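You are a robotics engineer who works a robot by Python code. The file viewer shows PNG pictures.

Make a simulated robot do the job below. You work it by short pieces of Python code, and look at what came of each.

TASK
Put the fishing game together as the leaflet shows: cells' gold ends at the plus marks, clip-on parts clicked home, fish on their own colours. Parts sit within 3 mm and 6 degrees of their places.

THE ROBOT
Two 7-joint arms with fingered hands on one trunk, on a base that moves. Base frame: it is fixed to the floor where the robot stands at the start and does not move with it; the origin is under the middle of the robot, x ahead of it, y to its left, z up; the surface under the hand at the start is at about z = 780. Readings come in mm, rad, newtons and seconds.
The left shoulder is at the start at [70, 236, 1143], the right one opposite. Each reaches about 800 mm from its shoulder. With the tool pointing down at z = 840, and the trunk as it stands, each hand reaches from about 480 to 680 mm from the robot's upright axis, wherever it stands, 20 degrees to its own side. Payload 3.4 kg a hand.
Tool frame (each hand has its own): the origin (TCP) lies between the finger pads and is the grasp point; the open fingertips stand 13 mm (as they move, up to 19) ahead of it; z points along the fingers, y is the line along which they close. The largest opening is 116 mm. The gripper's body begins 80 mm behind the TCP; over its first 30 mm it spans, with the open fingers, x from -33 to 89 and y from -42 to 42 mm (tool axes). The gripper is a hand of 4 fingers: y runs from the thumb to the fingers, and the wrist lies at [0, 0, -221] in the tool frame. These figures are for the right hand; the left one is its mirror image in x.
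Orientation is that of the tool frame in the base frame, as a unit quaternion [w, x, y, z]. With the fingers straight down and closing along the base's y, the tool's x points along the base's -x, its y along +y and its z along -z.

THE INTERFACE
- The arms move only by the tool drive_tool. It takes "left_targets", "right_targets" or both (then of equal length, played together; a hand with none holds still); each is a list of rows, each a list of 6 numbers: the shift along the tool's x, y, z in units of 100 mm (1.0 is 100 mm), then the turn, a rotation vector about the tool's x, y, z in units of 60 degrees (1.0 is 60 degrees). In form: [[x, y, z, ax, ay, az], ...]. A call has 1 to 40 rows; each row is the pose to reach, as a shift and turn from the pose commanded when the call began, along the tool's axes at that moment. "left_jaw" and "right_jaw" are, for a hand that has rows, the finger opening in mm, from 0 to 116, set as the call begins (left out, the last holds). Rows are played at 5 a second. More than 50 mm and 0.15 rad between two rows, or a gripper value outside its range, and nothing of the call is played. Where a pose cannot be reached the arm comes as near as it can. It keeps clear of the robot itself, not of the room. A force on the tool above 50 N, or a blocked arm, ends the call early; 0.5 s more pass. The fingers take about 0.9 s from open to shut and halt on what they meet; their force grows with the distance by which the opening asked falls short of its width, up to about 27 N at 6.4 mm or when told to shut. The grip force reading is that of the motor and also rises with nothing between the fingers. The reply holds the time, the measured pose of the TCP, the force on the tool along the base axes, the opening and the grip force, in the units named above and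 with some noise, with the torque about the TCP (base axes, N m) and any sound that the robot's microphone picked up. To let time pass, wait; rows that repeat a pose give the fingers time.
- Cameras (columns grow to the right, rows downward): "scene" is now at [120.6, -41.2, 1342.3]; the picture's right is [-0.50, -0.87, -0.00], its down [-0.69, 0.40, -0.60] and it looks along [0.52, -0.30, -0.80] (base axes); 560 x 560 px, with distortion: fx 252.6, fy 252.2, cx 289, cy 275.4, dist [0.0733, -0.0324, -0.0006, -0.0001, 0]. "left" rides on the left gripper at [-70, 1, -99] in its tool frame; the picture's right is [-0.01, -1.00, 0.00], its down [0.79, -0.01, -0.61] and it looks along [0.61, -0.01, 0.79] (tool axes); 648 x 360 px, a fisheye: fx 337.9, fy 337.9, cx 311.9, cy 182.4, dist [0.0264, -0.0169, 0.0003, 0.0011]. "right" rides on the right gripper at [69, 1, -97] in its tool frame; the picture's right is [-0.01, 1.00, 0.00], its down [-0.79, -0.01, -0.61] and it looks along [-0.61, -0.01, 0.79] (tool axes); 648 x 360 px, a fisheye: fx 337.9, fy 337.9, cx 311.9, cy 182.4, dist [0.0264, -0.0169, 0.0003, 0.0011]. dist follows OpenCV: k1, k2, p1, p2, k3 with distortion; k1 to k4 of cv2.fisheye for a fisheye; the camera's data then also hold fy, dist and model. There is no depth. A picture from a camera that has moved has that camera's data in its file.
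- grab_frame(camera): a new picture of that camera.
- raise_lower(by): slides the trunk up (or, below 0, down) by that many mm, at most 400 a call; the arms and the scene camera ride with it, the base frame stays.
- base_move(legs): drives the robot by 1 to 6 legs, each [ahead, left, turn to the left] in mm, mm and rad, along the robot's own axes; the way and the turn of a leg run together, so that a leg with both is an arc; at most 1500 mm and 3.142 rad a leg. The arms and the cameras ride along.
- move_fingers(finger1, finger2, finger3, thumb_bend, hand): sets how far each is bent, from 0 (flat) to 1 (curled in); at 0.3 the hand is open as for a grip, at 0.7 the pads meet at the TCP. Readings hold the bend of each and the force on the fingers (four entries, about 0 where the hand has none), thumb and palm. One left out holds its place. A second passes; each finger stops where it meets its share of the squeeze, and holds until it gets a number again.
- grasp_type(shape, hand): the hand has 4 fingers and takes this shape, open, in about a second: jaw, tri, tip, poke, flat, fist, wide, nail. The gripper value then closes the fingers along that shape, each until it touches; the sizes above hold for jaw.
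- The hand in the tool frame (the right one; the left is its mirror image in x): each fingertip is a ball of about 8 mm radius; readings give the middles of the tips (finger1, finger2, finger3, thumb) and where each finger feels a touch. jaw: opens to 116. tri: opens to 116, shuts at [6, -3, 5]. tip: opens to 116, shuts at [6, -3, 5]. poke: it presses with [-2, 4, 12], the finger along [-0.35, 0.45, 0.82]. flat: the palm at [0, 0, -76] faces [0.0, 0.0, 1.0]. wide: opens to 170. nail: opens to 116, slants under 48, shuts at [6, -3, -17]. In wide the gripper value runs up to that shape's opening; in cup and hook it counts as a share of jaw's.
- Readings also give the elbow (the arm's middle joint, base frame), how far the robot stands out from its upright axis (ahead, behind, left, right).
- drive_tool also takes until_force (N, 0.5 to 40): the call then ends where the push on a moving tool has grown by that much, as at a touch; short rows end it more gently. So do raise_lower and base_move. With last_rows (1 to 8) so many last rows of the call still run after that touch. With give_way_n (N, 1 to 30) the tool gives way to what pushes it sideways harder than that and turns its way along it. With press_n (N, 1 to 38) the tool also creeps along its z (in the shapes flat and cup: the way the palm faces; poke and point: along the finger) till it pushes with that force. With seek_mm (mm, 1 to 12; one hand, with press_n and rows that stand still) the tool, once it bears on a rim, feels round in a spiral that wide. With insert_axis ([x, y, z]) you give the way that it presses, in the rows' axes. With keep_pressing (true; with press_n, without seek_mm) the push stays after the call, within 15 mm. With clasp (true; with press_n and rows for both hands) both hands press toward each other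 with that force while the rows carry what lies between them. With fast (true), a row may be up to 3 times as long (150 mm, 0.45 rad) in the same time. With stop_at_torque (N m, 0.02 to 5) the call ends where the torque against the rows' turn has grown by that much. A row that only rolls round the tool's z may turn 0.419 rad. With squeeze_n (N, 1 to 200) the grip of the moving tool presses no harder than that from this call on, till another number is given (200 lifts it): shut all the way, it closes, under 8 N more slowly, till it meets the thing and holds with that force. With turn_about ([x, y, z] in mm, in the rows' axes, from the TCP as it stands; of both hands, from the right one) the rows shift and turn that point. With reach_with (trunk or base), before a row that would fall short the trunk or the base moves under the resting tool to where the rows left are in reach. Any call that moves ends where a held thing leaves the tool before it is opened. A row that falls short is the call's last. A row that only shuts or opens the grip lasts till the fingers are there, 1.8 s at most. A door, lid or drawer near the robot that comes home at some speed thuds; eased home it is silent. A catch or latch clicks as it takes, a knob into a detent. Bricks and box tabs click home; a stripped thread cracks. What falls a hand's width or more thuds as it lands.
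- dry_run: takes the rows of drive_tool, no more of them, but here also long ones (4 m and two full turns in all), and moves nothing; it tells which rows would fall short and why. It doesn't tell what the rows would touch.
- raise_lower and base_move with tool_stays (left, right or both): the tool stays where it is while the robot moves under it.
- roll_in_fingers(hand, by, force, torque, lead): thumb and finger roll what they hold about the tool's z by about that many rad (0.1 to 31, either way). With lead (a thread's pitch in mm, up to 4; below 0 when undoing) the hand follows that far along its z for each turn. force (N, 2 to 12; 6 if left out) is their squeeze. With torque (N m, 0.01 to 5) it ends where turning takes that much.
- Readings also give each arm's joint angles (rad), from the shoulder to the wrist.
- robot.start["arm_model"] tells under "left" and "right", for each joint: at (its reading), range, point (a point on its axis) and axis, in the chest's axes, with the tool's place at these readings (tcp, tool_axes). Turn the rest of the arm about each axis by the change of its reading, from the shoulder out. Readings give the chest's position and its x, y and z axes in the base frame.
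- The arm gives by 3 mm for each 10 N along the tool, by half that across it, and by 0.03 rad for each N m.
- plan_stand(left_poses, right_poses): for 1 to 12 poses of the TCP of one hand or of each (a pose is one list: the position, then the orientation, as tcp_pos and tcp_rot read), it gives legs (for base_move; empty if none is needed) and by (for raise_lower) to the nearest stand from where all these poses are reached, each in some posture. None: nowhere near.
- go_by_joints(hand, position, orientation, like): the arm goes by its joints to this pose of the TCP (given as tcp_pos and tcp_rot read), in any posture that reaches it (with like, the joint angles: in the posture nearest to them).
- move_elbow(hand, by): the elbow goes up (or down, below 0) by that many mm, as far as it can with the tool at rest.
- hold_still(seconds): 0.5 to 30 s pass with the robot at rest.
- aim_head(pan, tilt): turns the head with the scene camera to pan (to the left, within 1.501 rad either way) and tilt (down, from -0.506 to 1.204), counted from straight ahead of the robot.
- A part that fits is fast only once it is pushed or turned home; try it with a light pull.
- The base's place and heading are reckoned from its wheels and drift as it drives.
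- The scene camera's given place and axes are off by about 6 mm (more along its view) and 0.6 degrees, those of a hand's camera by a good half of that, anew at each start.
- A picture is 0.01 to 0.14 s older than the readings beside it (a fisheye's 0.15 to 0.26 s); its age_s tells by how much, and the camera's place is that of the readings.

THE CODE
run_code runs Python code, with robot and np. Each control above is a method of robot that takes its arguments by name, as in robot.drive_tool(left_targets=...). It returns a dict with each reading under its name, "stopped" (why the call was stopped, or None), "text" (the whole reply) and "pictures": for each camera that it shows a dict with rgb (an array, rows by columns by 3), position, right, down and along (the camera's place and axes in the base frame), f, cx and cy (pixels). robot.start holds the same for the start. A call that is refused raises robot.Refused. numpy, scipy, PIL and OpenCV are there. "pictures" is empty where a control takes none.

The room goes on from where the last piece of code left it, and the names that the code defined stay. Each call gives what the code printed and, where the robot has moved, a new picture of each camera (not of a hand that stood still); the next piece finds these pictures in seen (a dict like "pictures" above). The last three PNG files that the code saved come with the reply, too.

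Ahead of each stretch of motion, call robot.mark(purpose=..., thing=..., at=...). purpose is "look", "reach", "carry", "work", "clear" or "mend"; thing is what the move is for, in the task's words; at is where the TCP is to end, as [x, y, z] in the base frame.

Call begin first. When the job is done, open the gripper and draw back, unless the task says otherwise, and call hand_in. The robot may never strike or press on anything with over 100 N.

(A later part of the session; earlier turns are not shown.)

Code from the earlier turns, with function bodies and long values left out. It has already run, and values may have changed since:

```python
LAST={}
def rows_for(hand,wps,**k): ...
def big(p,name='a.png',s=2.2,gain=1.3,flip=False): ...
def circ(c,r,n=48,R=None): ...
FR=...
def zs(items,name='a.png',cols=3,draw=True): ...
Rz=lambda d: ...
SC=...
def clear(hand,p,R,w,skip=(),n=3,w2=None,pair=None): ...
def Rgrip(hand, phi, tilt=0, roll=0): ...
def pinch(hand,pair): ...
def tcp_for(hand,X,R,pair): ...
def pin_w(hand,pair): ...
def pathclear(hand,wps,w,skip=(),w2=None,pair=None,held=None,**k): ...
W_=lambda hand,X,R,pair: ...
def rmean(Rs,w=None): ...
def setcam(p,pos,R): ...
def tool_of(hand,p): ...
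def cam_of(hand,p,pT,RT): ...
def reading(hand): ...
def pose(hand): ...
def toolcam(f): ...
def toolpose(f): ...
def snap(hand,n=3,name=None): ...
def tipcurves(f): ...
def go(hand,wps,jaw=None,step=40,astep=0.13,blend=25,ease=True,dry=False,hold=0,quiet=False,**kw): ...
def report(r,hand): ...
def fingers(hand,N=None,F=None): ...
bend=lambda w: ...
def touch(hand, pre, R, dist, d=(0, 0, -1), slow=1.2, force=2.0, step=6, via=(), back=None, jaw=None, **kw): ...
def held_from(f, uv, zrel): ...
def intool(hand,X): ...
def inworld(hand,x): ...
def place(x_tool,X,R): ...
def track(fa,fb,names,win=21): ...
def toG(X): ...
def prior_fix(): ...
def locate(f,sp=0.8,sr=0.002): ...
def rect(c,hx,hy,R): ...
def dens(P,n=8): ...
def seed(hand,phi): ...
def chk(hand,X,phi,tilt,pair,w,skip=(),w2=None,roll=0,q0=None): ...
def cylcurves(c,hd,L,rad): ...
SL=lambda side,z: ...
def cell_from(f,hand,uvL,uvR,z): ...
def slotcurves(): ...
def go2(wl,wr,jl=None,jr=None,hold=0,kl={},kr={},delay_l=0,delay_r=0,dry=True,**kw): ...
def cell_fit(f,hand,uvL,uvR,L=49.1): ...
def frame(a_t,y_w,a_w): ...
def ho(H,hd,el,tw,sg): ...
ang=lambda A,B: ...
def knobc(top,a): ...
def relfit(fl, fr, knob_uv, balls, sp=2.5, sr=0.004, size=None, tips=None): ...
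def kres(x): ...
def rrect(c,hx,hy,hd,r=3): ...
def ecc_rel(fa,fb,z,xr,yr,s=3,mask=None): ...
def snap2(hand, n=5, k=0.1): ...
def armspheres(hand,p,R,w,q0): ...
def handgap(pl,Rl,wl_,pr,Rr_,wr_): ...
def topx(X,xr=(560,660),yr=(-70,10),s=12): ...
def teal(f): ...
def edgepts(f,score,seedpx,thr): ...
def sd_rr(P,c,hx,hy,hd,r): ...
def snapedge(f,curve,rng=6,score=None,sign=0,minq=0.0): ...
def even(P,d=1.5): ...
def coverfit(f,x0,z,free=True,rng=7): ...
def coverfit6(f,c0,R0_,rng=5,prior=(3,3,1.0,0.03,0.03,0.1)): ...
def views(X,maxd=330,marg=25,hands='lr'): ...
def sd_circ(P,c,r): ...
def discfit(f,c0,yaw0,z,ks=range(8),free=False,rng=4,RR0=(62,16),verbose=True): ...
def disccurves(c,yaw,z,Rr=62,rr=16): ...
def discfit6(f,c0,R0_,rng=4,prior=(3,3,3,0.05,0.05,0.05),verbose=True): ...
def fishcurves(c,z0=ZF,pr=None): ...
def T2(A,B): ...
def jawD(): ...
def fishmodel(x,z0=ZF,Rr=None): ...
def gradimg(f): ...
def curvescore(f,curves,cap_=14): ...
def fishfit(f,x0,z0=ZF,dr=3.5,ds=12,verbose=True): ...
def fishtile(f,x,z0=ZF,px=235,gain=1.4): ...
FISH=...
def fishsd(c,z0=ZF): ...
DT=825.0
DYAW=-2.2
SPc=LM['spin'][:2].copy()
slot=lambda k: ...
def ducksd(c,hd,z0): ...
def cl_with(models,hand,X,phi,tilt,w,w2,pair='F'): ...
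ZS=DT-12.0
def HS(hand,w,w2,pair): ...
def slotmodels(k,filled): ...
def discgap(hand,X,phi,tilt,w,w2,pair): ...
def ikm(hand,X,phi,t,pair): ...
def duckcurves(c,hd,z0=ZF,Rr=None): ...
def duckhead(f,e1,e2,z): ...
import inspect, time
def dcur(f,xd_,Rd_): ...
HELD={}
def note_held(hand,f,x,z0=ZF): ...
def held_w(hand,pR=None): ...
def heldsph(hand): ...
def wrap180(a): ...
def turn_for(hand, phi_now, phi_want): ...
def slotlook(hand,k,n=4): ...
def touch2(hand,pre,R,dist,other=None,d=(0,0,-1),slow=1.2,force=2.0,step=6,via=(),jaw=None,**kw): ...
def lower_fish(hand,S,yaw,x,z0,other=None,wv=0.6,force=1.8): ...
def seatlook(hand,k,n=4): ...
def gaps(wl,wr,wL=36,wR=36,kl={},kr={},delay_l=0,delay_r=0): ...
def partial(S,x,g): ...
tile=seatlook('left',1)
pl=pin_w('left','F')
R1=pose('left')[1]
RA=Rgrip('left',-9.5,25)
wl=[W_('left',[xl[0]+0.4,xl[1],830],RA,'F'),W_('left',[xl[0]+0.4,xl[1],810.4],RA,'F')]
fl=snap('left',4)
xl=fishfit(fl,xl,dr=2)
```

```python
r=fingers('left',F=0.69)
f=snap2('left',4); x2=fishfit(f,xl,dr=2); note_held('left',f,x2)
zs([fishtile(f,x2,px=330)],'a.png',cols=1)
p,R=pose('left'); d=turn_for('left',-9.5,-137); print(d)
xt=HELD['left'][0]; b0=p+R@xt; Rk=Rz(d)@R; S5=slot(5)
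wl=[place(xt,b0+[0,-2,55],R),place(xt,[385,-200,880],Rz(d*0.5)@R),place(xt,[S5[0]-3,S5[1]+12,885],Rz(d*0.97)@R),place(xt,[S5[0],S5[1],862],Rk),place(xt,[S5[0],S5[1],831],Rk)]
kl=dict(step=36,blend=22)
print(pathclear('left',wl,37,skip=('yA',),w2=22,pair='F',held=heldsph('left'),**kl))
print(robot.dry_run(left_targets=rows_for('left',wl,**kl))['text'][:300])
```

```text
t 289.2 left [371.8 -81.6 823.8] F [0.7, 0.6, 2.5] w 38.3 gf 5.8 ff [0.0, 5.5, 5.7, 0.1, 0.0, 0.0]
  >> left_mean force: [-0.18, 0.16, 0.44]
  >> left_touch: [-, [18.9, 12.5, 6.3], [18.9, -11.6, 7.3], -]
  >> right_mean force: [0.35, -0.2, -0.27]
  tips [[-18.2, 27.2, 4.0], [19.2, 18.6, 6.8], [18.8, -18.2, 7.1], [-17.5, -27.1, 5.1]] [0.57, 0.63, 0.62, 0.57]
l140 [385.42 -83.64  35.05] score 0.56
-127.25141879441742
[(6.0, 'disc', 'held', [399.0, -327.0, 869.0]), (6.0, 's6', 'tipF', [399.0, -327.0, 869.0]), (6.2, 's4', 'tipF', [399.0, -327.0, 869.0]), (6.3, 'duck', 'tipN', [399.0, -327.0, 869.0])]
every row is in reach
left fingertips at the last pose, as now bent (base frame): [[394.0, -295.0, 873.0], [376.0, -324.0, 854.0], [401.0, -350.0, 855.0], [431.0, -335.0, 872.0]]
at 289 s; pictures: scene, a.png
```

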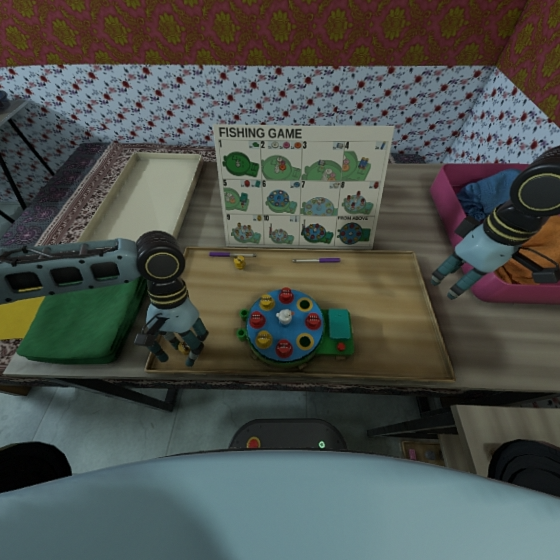

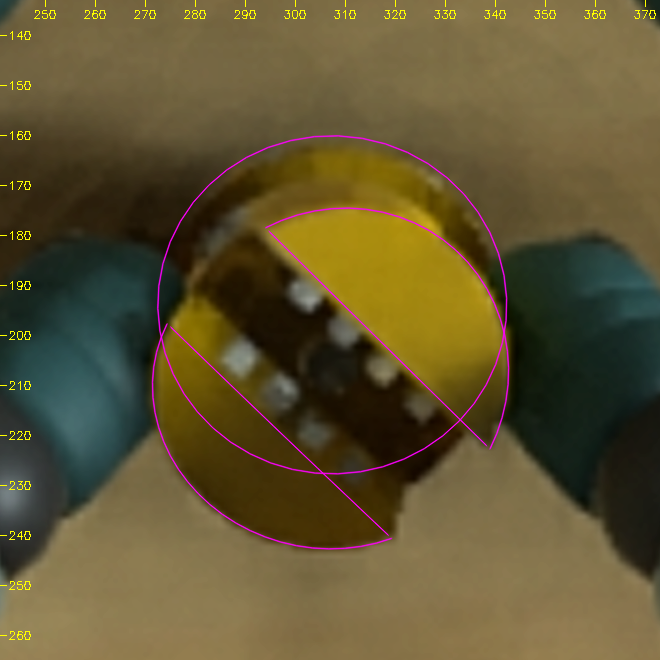

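```python
robot.mark(purpose='carry',thing='yellow fish',at=[float(v) for v in place(xt,[*S5,ZS],Rk)[0]])
r=go('left',wl,hold=1,**kl); SC.pop('yA'); time.sleep(0.3)
fl,S,yaw,xl,zl,tile=slotlook('left',5)
zs([tile],'a.png',cols=1)
```

```text
t 294.2 left [ 397.2 -324.3  868.6] F [0.5, -1.1, 0.0] w 38.6 gf 5.1 ff [0.0, 5.3, 5.3, 0.0, 0.1, 0.0]
  >> left_touch: [-, [18.1, 11.5, 8.0], [18.7, -12.1, 8.2], -]
  rows 23 err [-1.77  2.89 -0.16] [ 0.01 -0.1  -0.12] q [1.719, -0.117, -1.904, 1.901, 1.435, -1.599, -1.937]
l141 disc [ 434.49 -295.56  822.73] ypr [-2.19  0.25 -0.38] mad 0.05 218
l141 [ 388.38 -335.8   -92.13] score 0.54
slot [ 388.94 -337.76  823.21] yaw -2.2 | fish predicted [ 388.25 -336.04  831.  ] -92.2 seen [ 388.38 -335.8   -92.13]
at 294 s; pictures: scene, left, a.png
```

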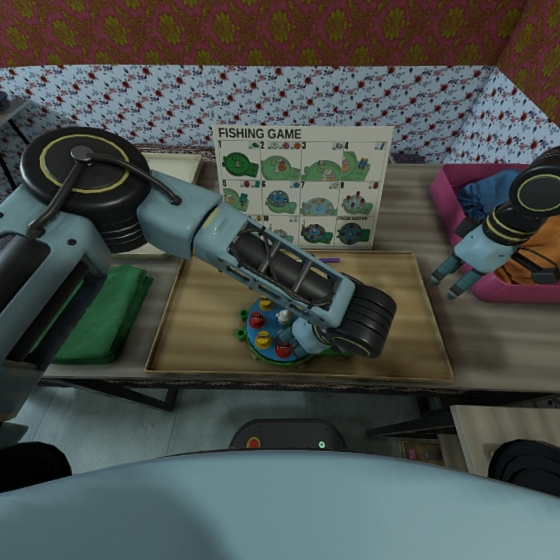

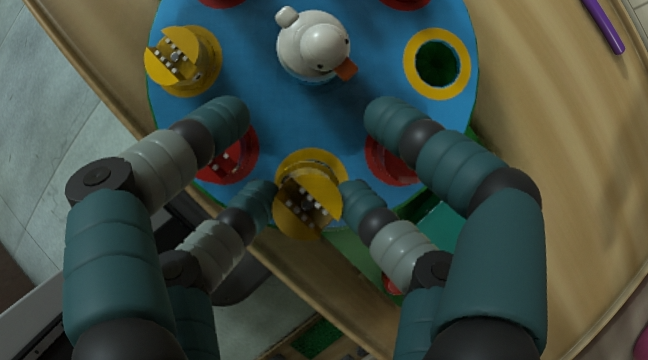

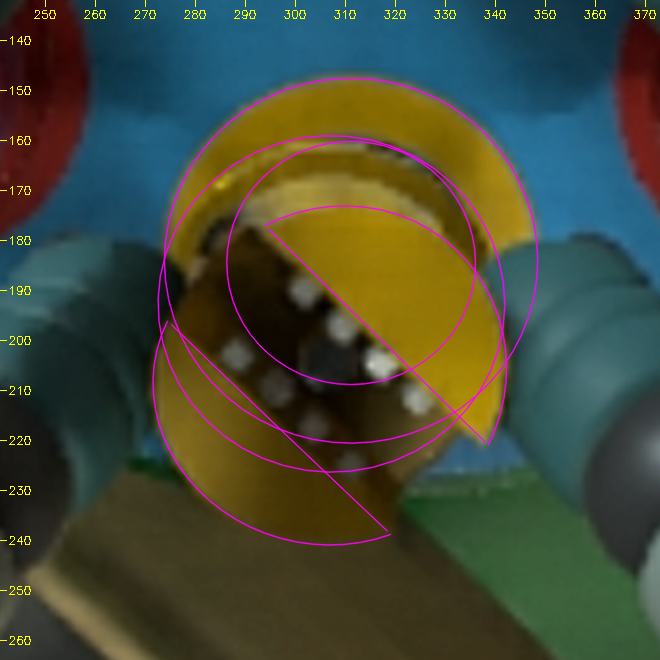

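```python
r=lower_fish('left',partial(S,xl,0.75),yaw,xl,zl)
time.sleep(0.3)
tile=seatlook('left',5); b,s,ax=held_w('left',toolpose(tile[0])); print('base predicted',b)
zs([tile],'a.png',cols=1)
```

```text
turn -0.0 shift [ 0.47 -1.38 -4.79]
t 296.8 left [ 398.7 -328.5  849.4] F [0.2, 0.6, -0.3] w 38.6 gf 5.0 ff [0.0, 5.4, 5.4, 0.0, 0.0, 0.0]
  >> left_touch: [-, [19.6, 12.2, 7.5], [18.7, -12.2, 8.0], -]
  >> stopped in row 9 (left hand): the force on the tool changed by as much as was asked; the commanded pose now lies on the row's line, as far along as the tool got
  went 14.6 of 16.5 off line [-0.39 -0.88  0.  ] stopped stopped in row 9 (left hand): the force on the tool changed by as much as was asked; the commanded pose now lies on the row's line, as far along as the tool got
fish base (reading) [ 388.41 -338.15  811.11] wanted z 811.2
l142 disc [ 434.21 -294.27  825.12] ypr [-1.35 -0.86  0.63] mad 0.05 185
l142 [ 388.84 -337.46   90.47] score 0.53
k 5 off [-0.45 -0.32] turn 1.8 disc yaw -1.3
base predicted [ 388.64 -337.97  812.24]
at 297 s; pictures: scene, left, a.png
```

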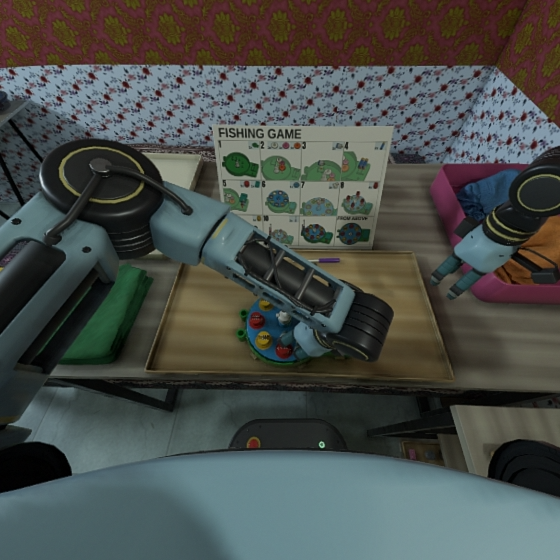

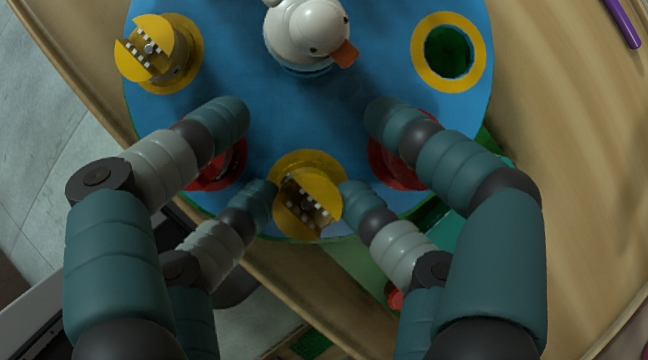

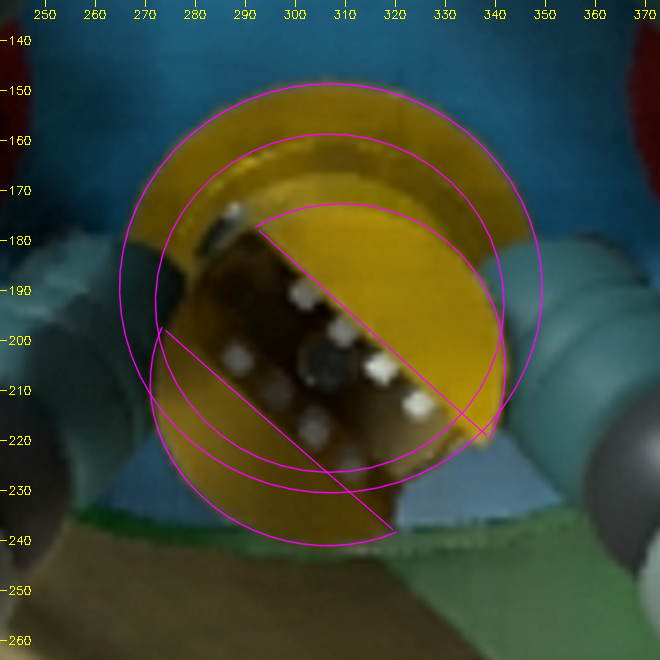

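```python
robot.mark(purpose='clear',thing='yellow fish',at=[float(v) for v in pose('left')[0]+[0,0,70]])
r=fingers('left',F=0.595)
tile=seatlook('left',5); SC['s5']=fishsd(slot(5),ZS)
zs([tile],'a.png',cols=1)
pl=pin_w('left','F'); R1=pose('left')[1]; RC=Rgrip('left',-85.5,25)
wl=[W_('left',pl+[0,0,40],R1,'F'),W_('left',pl+[10,8,75],R1,'F'),W_('left',[520,-240,905],Rgrip('left',-100,25),'F'),W_('left',[*FISH['yC'][:2],868],RC,'F'),W_('left',[*FISH['yC'][:2],838],RC,'F')]
print(pathclear('left',wl,38,w2=33,pair='F',step=38))
print(robot.dry_run(left_targets=rows_for('left',wl,step=38))['text'][:300])
```

```text
t 297.9 left [ 398.7 -328.4  848.9] F [0.3, -0.7, -0.6] w 38.6 gf 0.1 ff [0.1, 0.0, 0.0, 0.0, 0.0, 0.1]
  >> left_mean force: [0.25, 0.04, 0.38]
  >> right_mean force: [-0.19, -0.01, 0.3]
  tips [[-18.2, 27.2, 4.0], [18.9, 24.1, 5.7], [18.9, -24.4, 4.6], [-17.5, -27.1, 5.1]] [0.57, 0.59, 0.59, 0.57]
l143 disc [ 434.31 -294.4   825.51] ypr [-1.35  0.23 -0.18] mad 0.05 201
l143 [ 389.42 -337.62   90.28] score 0.50
k 5 off [ 0.04 -0.35] turn 1.6 disc yaw -1.3
[(3.9, 's6', 'tipF', [399.0, -328.0, 857.0]), (5.3, 's4', 'tipF', [399.0, -328.0, 857.0]), (5.3, 's5', 'tipF', [399.0, -328.0, 857.0]), (10.1, 'duck', 'tipN', [399.0, -328.0, 870.0])]
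every row is in reach
left fingertips at the last pose, as now bent (base frame): [[583.0, -143.0, 854.0], [588.0, -177.0, 837.0], [636.0, -173.0, 837.0], [637.0, -140.0, 853.0]]
at 298 s; pictures: scene, a.png
```

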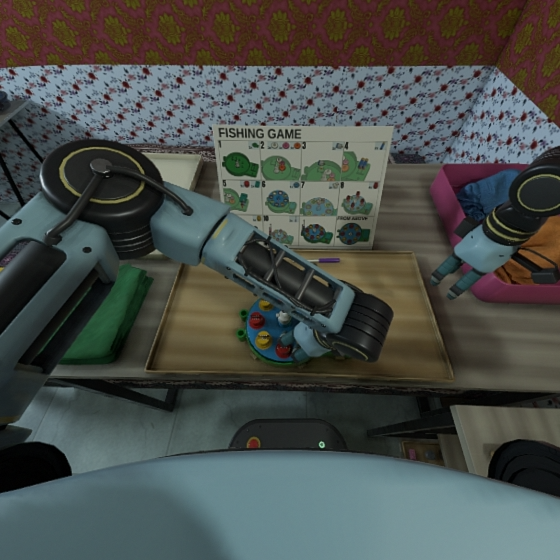

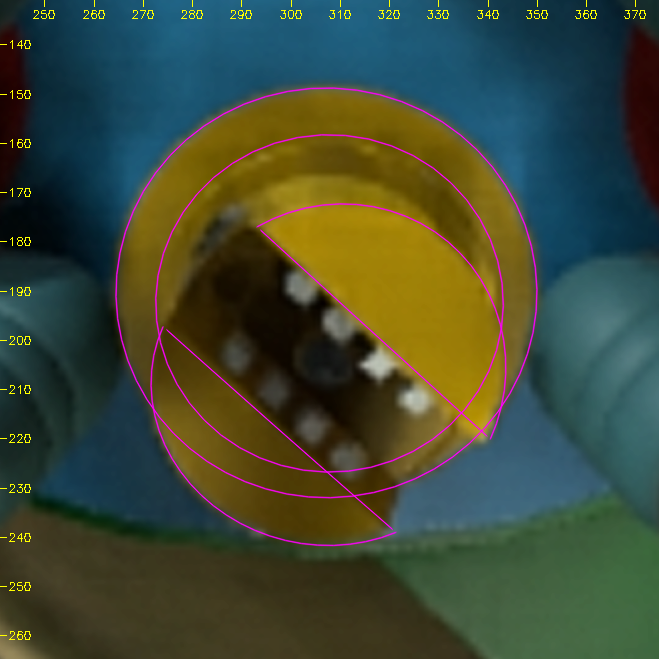

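```python
robot.mark(purpose='reach',thing='yellow fish',at=[float(v) for v in W_('left',[*FISH['yC'][:2],810.5],RC,'F')[0]])
r=go('left',wl,step=38,hold=1); time.sleep(0.3)
fl=snap('left',4); xl=fishfit(fl,FISH['yC'],dr=4.4); print('pinch',pin_w('left','F'))
zs([fishtile(fl,xl,px=330)],'a.png',cols=1); fyC1=fl
```

```text
t 301.1 left [ 610.3 -159.5  851. ] F [0.0, 0.9, 0.5] w 38.6 gf 0.0 ff [0.0, 0.1, 0.1, 0.0, 0.0, 0.0]
  rows 14 err [-0.01 -0.56  0.44] [-0.14  0.17 -0.06] q [1.593, 0.188, -1.955, 1.162, 1.527, -1.607, -2.087]
l144 [ 612.72 -172.08   48.44] score 0.55
pinch [ 611.47 -174.59  837.95]
at 301 s; pictures: scene, left, a.png
```

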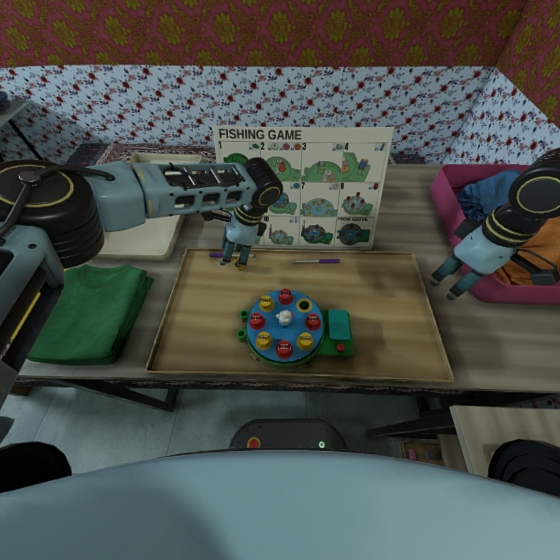

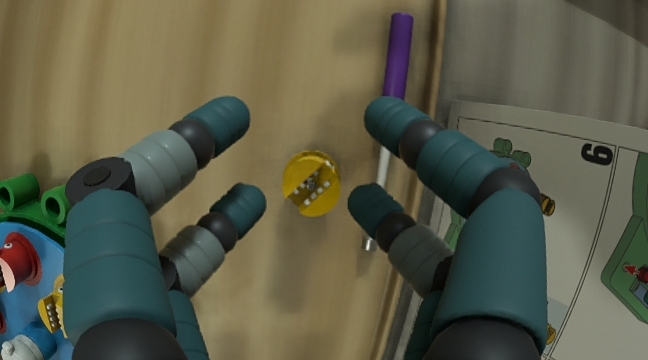

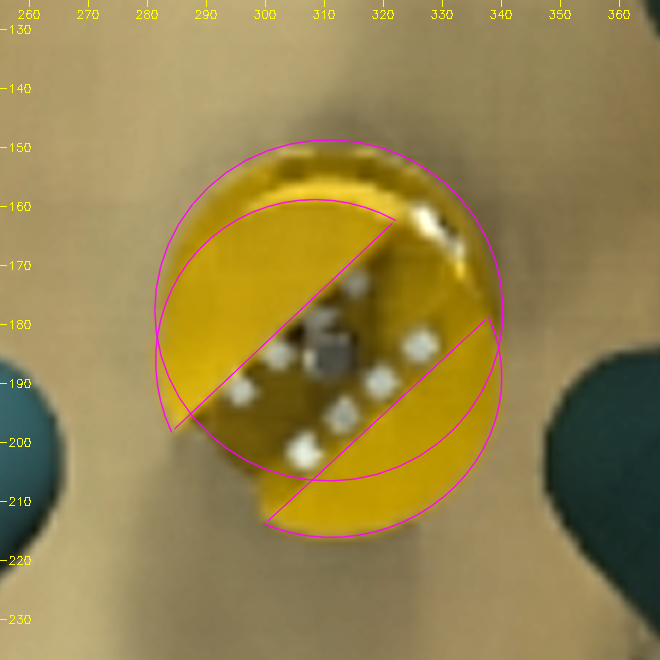

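```python
RC=Rgrip('left',-86.5,25)
wl=[W_('left',[xl[0],xl[1]-0.4,830],RC,'F'),W_('left',[xl[0],xl[1]-0.4,810.4],RC,'F')]
print(pathclear('left',wl,38,w2=33,pair='F',step=8))
r=go('left',wl,step=8,blend=8,hold=1); time.sleep(0.3)
fl=snap('left',4); xl=fishfit(fl,xl,dr=2); print('pinch',pin_w('left','F'),LAST['left_fingertips']); fyC2=fl
zs([fishtile(fl,xl,px=330)],'a.png',cols=1)
```

```text
[(4.8, 'yC', 'tipF', [612.0, -157.0, 831.0]), (6.9, 'rodA', 'tipF', [612.0, -157.0, 823.0]), (16.9, 'floor', 'tipF', [612.0, -157.0, 823.0]), (25.0, 'wallF', 'tipF', [612.0, -157.0, 823.0])]
t 302.5 left [ 612.6 -157.1  821.6] F [-0.6, -0.5, -0.2] w 38.6 gf 0.0 ff [0.0, 0.0, 0.1, 0.1, 0.0, 0.0]
  rows 6 err [ 0.8   0.3  -1.36] [-0.07 -0.19 -0.05] q [1.536, 0.168, -1.97, 1.117, 1.489, -1.56, -2.103]
l145 [ 612.33 -171.76   48.77] score 0.55
pinch [ 613.72 -172.54  810.17] [[-18.2, 27.2, 4.0], [18.9, 24.1, 5.7], [18.9, -24.4, 4.6], [-17.5, -27.1, 5.1]]
at 303 s; pictures: scene, left, a.png
```

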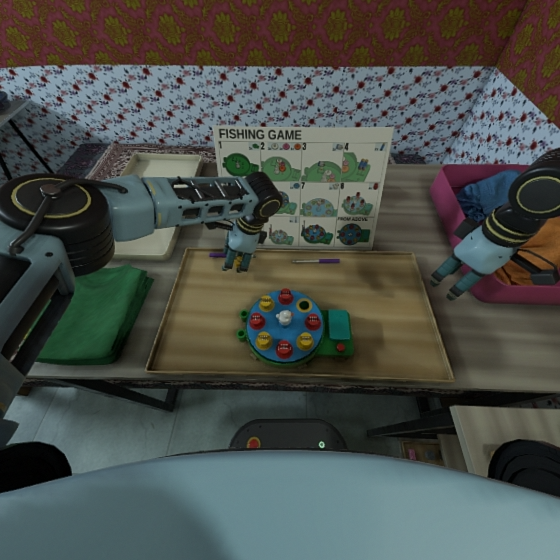

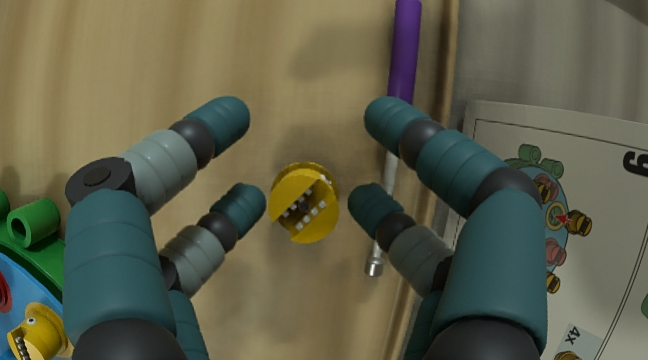

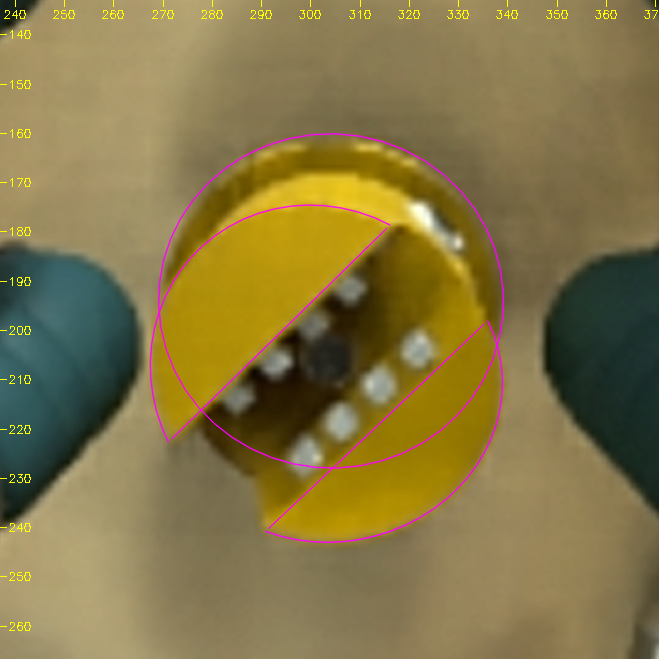

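```python
r=fingers('left',F=0.69)
f=snap2('left',4); x2=fishfit(f,xl,dr=2); note_held('left',f,x2)
zs([fishtile(f,x2,px=330)],'a.png',cols=1)
p,R=pose('left'); d=turn_for('left',-86.5,-47); print(d)
xt=HELD['left'][0]; b0=p+R@xt; Rk=Rz(d)@R; S7=slot(7)
wl=[place(xt,b0+[-2,-2,55],R),place(xt,[S7[0]+40,S7[1]+25,872],Rz(d*0.9)@R),place(xt,[S7[0],S7[1],866],Rk),place(xt,[S7[0],S7[1],831],Rk)]
kl=dict(step=34,blend=20)
print(pathclear('left',wl,38,skip=('yC',),w2=22,pair='F',held=heldsph('left'),**kl))
print(robot.dry_run(left_targets=rows_for('left',wl,**kl))['text'][:300])
```

```text
t 303.4 left [ 612.3 -158.3  822.5] F [-0.2, -1.5, 2.7] w 38.6 gf 5.3 ff [0.0, 5.7, 5.6, 0.0, 0.0, 0.1]
  >> left_mean force: [0.52, -0.26, 0.96]
  >> left_touch: [-, [19.1, 12.2, 7.9], [18.7, -12.1, 8.3], -]
  >> right_mean force: [-0.17, -0.12, -0.07]
  tips [[-18.2, 27.2, 4.0], [19.1, 17.9, 8.2], [18.5, -18.1, 7.3], [-17.5, -27.1, 5.1]] [0.57, 0.62, 0.63, 0.57]
l146 [ 613.2  -171.4    48.05] score 0.56
39.749373384977076
[(5.5, 's0', 'tipF', [467.0, -330.0, 868.0]), (6.0, 'disc', 'held', [467.0, -330.0, 868.0]), (6.1, 'floor', 'held', [613.0, -158.0, 829.0]), (6.3, 's6', 'tipF', [467.0, -330.0, 868.0])]
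every row is in reach
left fingertips at the last pose, as now bent (base frame): [[434.0, -335.0, 872.0], [463.0, -353.0, 852.0], [490.0, -328.0, 853.0], [474.0, -298.0, 871.0]]
at 303 s; pictures: scene, a.png
```

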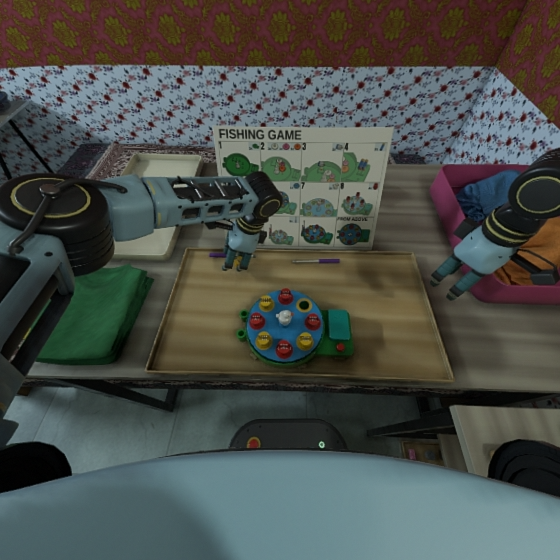

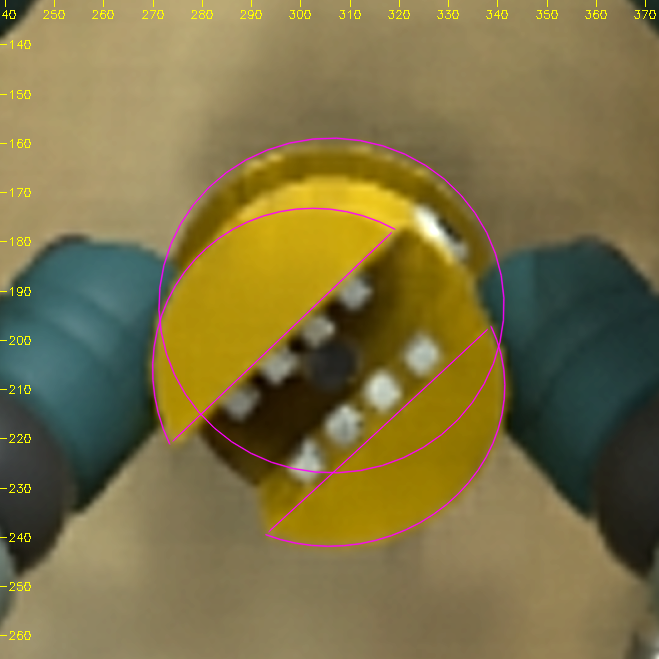

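```python
robot.mark(purpose='carry',thing='yellow fish',at=[float(v) for v in place(xt,[*S7,ZS],Rk)[0]])
r=go('left',wl,hold=1,**kl); SC.pop('yC'); time.sleep(0.3)
fl,S,yaw,xl,zl,tile=slotlook('left',7)
zs([tile],'a.png',cols=1)
```

```text
t 306.2 left [ 466.4 -331.3  868.5] F [0.4, -0.2, -0.9] w 38.6 gf 5.1 ff [0.1, 5.2, 5.2, 0.1, 0.0, 0.0]
  >> left_touch: [-, [19.0, 12.5, 8.2], [18.7, -13.1, 8.4], -]
  rows 12 err [-0.76 -1.26  0.18] [ 0.01 -0.06 -0.12] q [1.557, -0.127, -1.824, 1.162, 1.85, -1.726, -1.112]
l147 disc [ 433.36 -295.19  822.77] ypr [-1.28 -0.18 -0.42] mad 0.05 185
l147 [ 475.14 -340.92   87.97] score 0.58
slot [ 476.27 -340.07  823.24] yaw -1.3 | fish predicted [ 475.36 -341.16  831.28] 87.7 seen [ 475.14 -340.92   87.97]
at 306 s; pictures: scene, left, a.png
```

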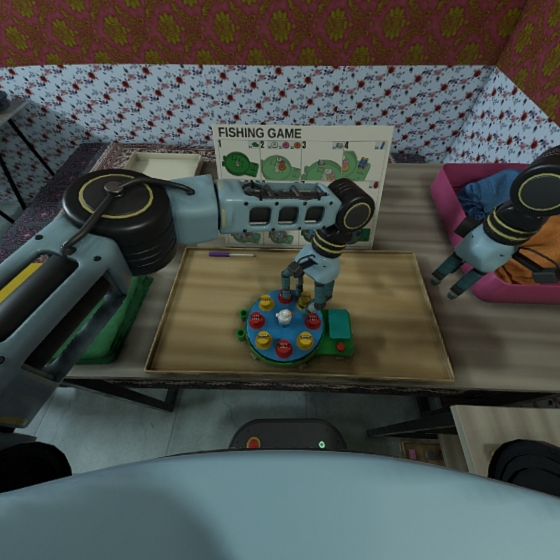

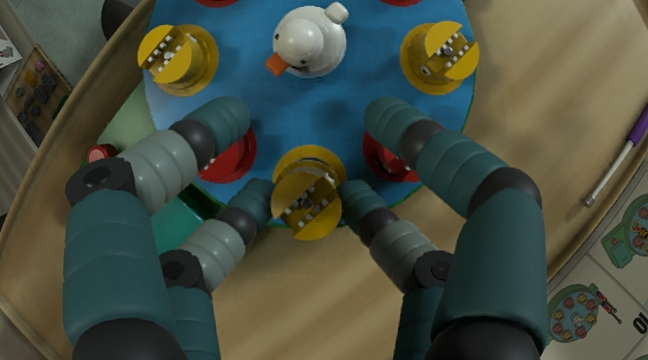

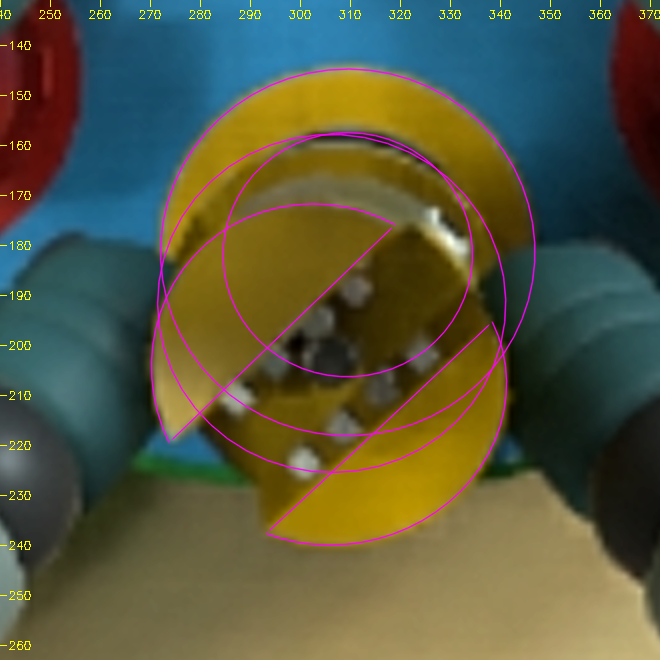

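```python
r=lower_fish('left',partial(S,xl,0.75),yaw-0.4,xl,zl)
time.sleep(0.3)
tile=seatlook('left',7); b,s,ax=held_w('left',toolpose(tile[0])); print('base predicted',b)
zs([tile],'a.png',cols=1)
```

```text
turn 0.5 shift [ 0.68  0.66 -5.05]
t 308.8 left [ 467.2 -330.2  848.1] F [-0.7, -0.2, -0.1] w 38.6 gf 3.4 ff [0.0, 4.5, 4.4, 0.0, 0.0, 0.0]
  >> left_touch: [-, [18.8, 12.2, 8.3], [19.0, -11.8, 6.8], -]
  >> heard: pop
  >> stopped in row 9 (left hand): the force on the tool changed by as much as was asked; the commanded pose now lies on the row's line, as far along as the tool got
  went 15.5 of 16.5 off line [ 0.26 -0.03  0.  ] stopped stopped in row 9 (left hand): the force on the tool changed by as much as was asked; the commanded pose now lies on the row's line, as far along as the tool got
fish base (reading) [ 476.25 -340.31  810.27] wanted z 811.2
l148 disc [ 432.99 -294.77  824.49] ypr [-1.67  0.5   0.74] mad 0.08 168
l148 [ 476.2  -340.13   89.08] score 0.59
k 7 off [ 0.61 -0.19] turn 0.8 disc yaw -1.7
base predicted [ 476.27 -340.34  810.78]
at 309 s; pictures: scene, left, a.png
```

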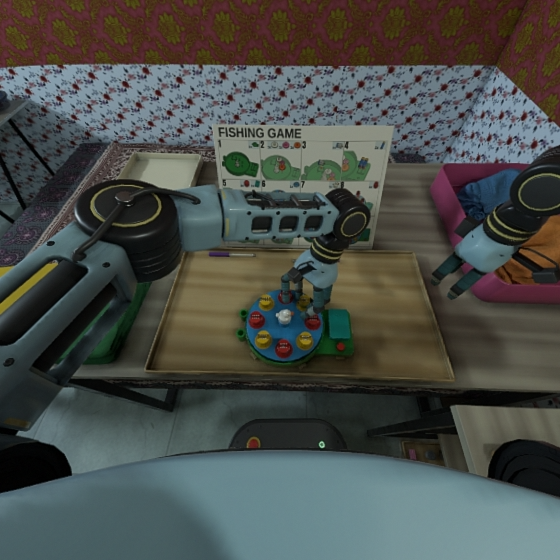

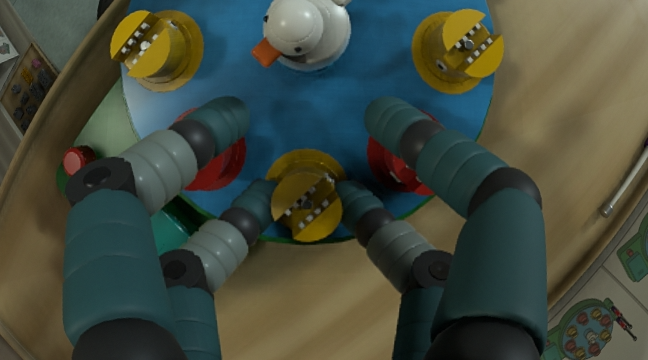

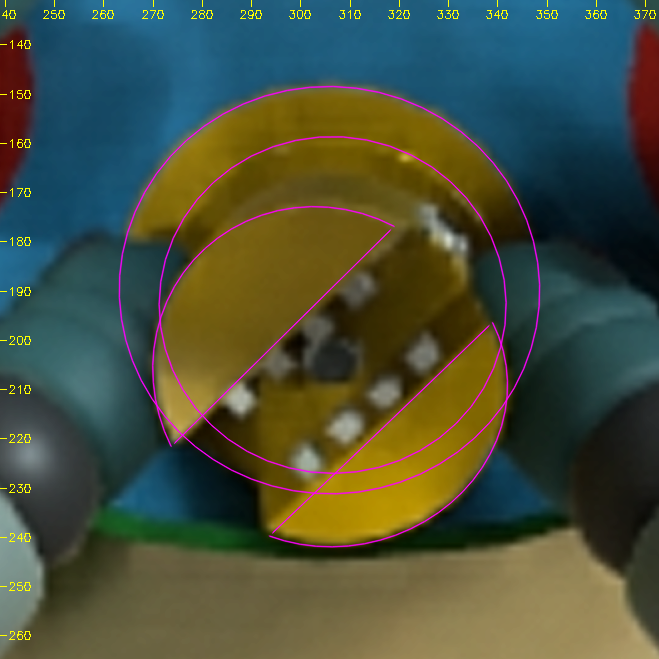

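```python
f=snap('left',6); print(f)
c,Rr=discfit6(f,np.r_[SPc,DT],Rz(DYAW))
def duckov(f):
    c,Rr=discfit6(f,np.r_[SPc,DT],Rz(DYAW),verbose=False); o=c+Rr@[0,0,16.3]
    return (f,o+[0,0,12],60,5,dict(gain=1.2,curves=duckcurves(o,0,o[2],Rr@Rz(-90.5))+[c+circ([0,0,0],14)@Rr.T]))
zs([duckov('l147'),duckov(f),duckov('l143')],'a.png',cols=3)
big(FR[f][1],'b.png',s=2.6)
print(LAST['text'])
```

```text
l149
l149 disc [ 433.06 -294.71  824.51] ypr [-1.69  0.5   0.7 ] mad 0.08 169
t: 308.8
left_tcp_pos: [467.2, -330.2, 848.1]
left_tcp_rot: [-0.087, 0.897, -0.384, -0.2]
left_wrist_force: [-0.7, -0.2, -0.1]
left_ft_torque: [0.01, -0.02, 0.03]
left_gripper_width: 38.6
left_grasp_force: 3.4
left_shape: fingers
left_bend: [0.57, 0.63, 0.64, 0.57]
left_finger forces: [0.0, 4.5, 4.4, 0.0, 0.0, 0.0]
left_fingertips: [[-18.2, 27.2, 4.0], [19.8, 15.7, 8.0], [19.1, -15.6, 6.7], [-17.5, -27.1, 5.1]]
left_touch: [-, [18.8, 12.2, 8.3], [19.0, -11.8, 6.8], -]
left_joint angles: [1.515, -0.138, -1.841, 1.129, 1.822, -1.702, -1.122]
left_elbow: [415.8, -123.8, 1128.4]
right_tcp_pos: [472.4, -621.3, 930.7]
right_tcp_rot: [0.001, -0.299, 0.954, 0.002]
right_wrist_force: [-0.4, -0.2, -0.1]
right_ft_torque: [0.02, 0.02, -0.05]
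right_gripper_width: 35.4
right_grasp_force: 0.1
right_shape: fingers
right_bend: [0.58, 0.59, 0.59, 0.58]
right_finger forces: [0.1, 0.1, 0.1, 0.0, 0.0, 0.0]
right_fingertips: [[18.4, 24.8, 3.4], [-19.3, 24.4, 5.0], [-19.2, -24.2, 4.9], [19.6, -25.0, 3.9]]
right_joint angles: [1.824, 1.398, -1.831, 2.114, 1.602, -1.536, -1.473]
right_elbow: [220.8, -796.8, 1160.1]
left joints allow a turn about the tool's z of: [1.745, -4.189]
trunk travel left (down, up): [-656.0, 284.0]
robot x, y, heading: [77.5, -297.6, -0.005]
stands out: [506.0, 263.0, 294.0, 569.0]
chest position: [81.8, -296.5, 1149.1]
chest axes: [[1.0, -0.0042, -0.0025], [0.0042, 1.0, 0.0017], [0.0025, -0.0017, 1.0]]
head pan, tilt: [0.0, 0.979]
heard: pop
stopped in row 9 (left hand): the force on the tool changed by as much as was asked; the commanded pose now lies on the row's line, as far along as the tool got
at 309 s; pictures: a.png, b.png
```

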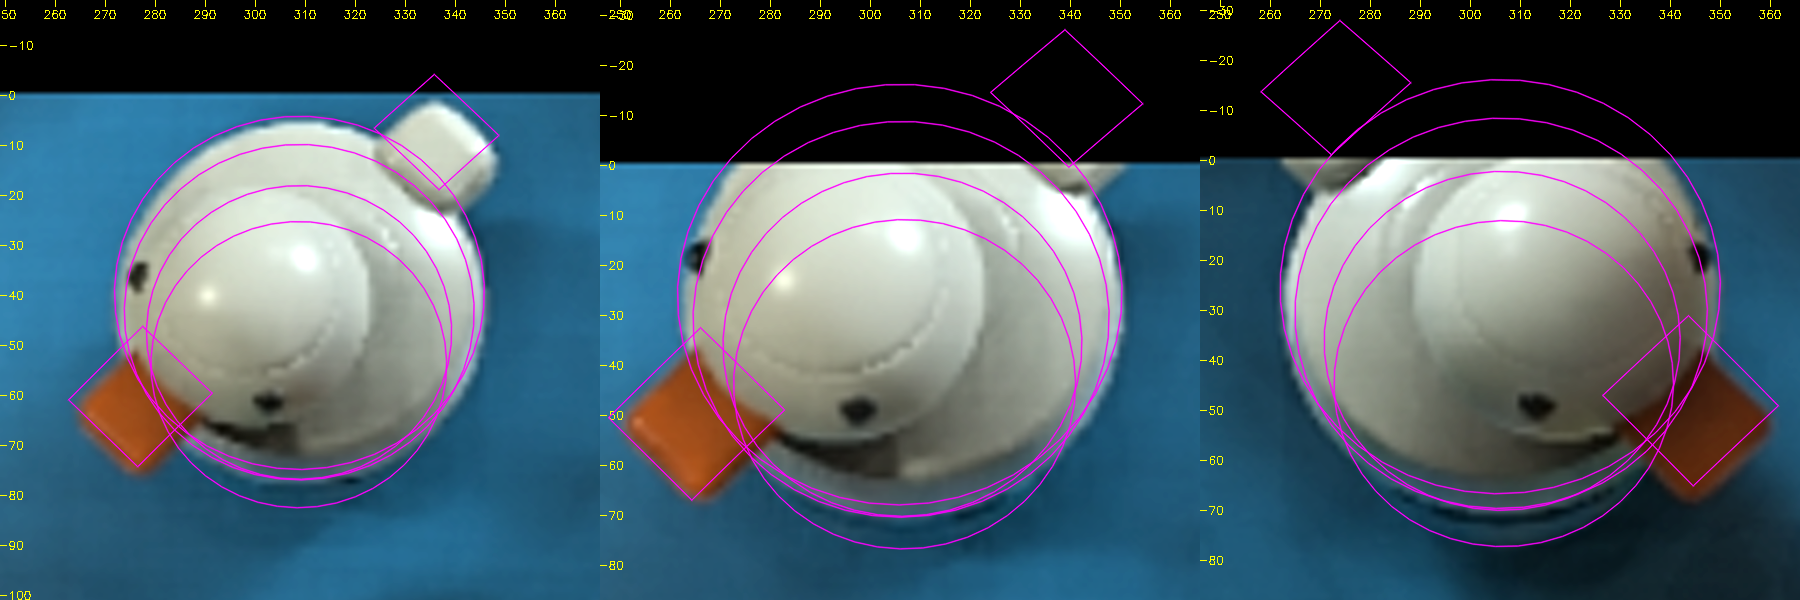

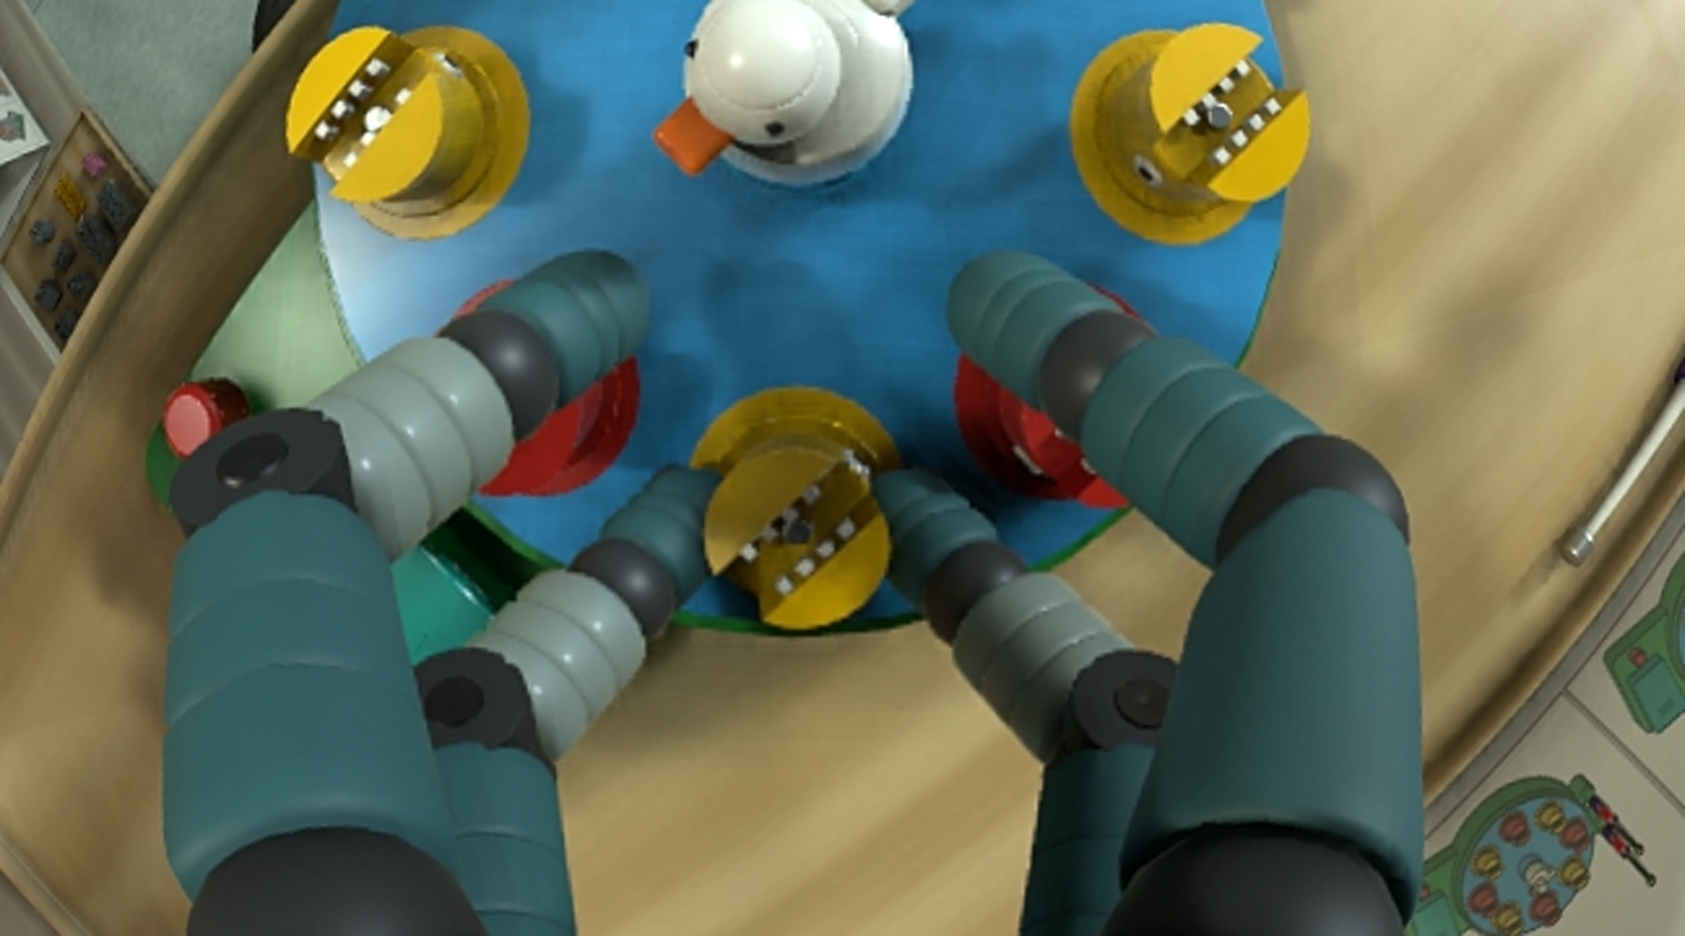

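```python
robot.mark(purpose='clear',thing='yellow fish',at=[float(v) for v in pose('left')[0]+[0,0,50]])
r=fingers('left',F=0.595); time.sleep(0.3)
tile=seatlook('left',7); SC['s7']=fishsd(slot(7),ZS)
zs([tile,duckov(tile[0])],'a.png',cols=2)
for ph in (-47,-60,-70,-82,-92):
    for t in (22,30):
        R=Rgrip('left',ph,t); p=tcp_for('left',[*SPc,852.5],R,'F')
        print(ph,t,clear('left',p,R,39,(),4,39,pinch('left','F')[0]),ikm('left',[*SPc,852.5],ph,t,'F'))
```

```text
t 309.8 left [ 467.3 -330.3  848.2] F [0.1, 0.4, 0.1] w 38.6 gf 0.0 ff [0.0, 0.1, 0.0, 0.1, 0.0, 0.0]
  >> left_mean force: [-0.14, 0.28, 0.08]
  >> right_mean force: [0.08, 0.08, -0.17]
  tips [[-18.2, 27.2, 4.0], [18.4, 23.9, 8.5], [19.1, -23.3, 7.7], [-17.5, -27.1, 5.1]] [0.57, 0.59, 0.59, 0.57]
l150 disc [ 433.02 -294.63  824.17] ypr [-1.62 -0.01  0.06] mad 0.05 176
l150 [ 476.18 -339.49   88.81] score 0.61
k 7 off [0.5  0.27] turn 0.4 disc yaw -1.6
-47 22 [(5.7, 'duck', 'tipF'), (9.7, 'dhub', 'tipF'), (10.0, 's2', 'tipN'), (10.0, 's4', 'tipN')] 0.37 q4 1.63 q7 -0.94
-47 30 [(5.7, 'duck', 'tipF'), (9.7, 'dhub', 'tipF'), (12.0, 's1', 'tipF'), (12.1, 's5', 'tipF')] 0.28 q4 1.47 q7 -1.02
-60 22 [(5.8, 'duck', 'tipF'), (9.7, 'dhub', 'tipF'), (9.9, 's2', 'tipN'), (12.3, 's5', 'tipF')] 0.37 q4 1.65 q7 -1.13
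-60 30 [(5.8, 'duck', 'tipF'), (9.7, 'dhub', 'tipF'), (11.6, 's5', 'midF'), (14.3, 's1', 'tipF')] 0.28 q4 1.49 q7 -1.19
-70 22 [(5.7, 'duck', 'tipF'), (9.7, 'dhub', 'tipF'), (11.5, 's3', 'tipN'), (11.7, 's2', 'tipN')] 0.38 q4 1.67 q7 -1.27
-70 30 [(5.8, 'duck', 'tipF'), (9.7, 'dhub', 'tipF'), (12.5, 's0', 'midF'), (12.6, 's5', 'midF')] 0.29 q4 1.52 q7 -1.32
-82 22 [(5.7, 'duck', 'tipF'), (9.7, 'dhub', 'tipF'), (9.8, 's3', 'tipN'), (11.9, 's1', 'tipN')] 0.39 q4 1.71 q7 -1.43
-82 30 [(5.7, 'duck', 'tipF'), (9.7, 'dhub', 'tipF'), (11.5, 's0', 'tipF'), (13.7, 's4', 'tipF')] 0.30 q4 1.58 q7 -1.47
-92 22 [(5.7, 'duck', 'tipF'), (9.7, 'dhub', 'tipF'), (10.0, 's1', 'tipN'), (10.0, 's3', 'tipN')] 0.40 q4 1.75 q7 -1.56
-92 30 [(5.8, 'duck', 'tipF'), (9.7, 'dhub', 'tipF'), (12.0, 's0', 'tipF'), (12.1, 's4', 'tipF')] 0.31 q4 1.63 q7 -1.58
at 310 s; pictures: scene, a.png
```

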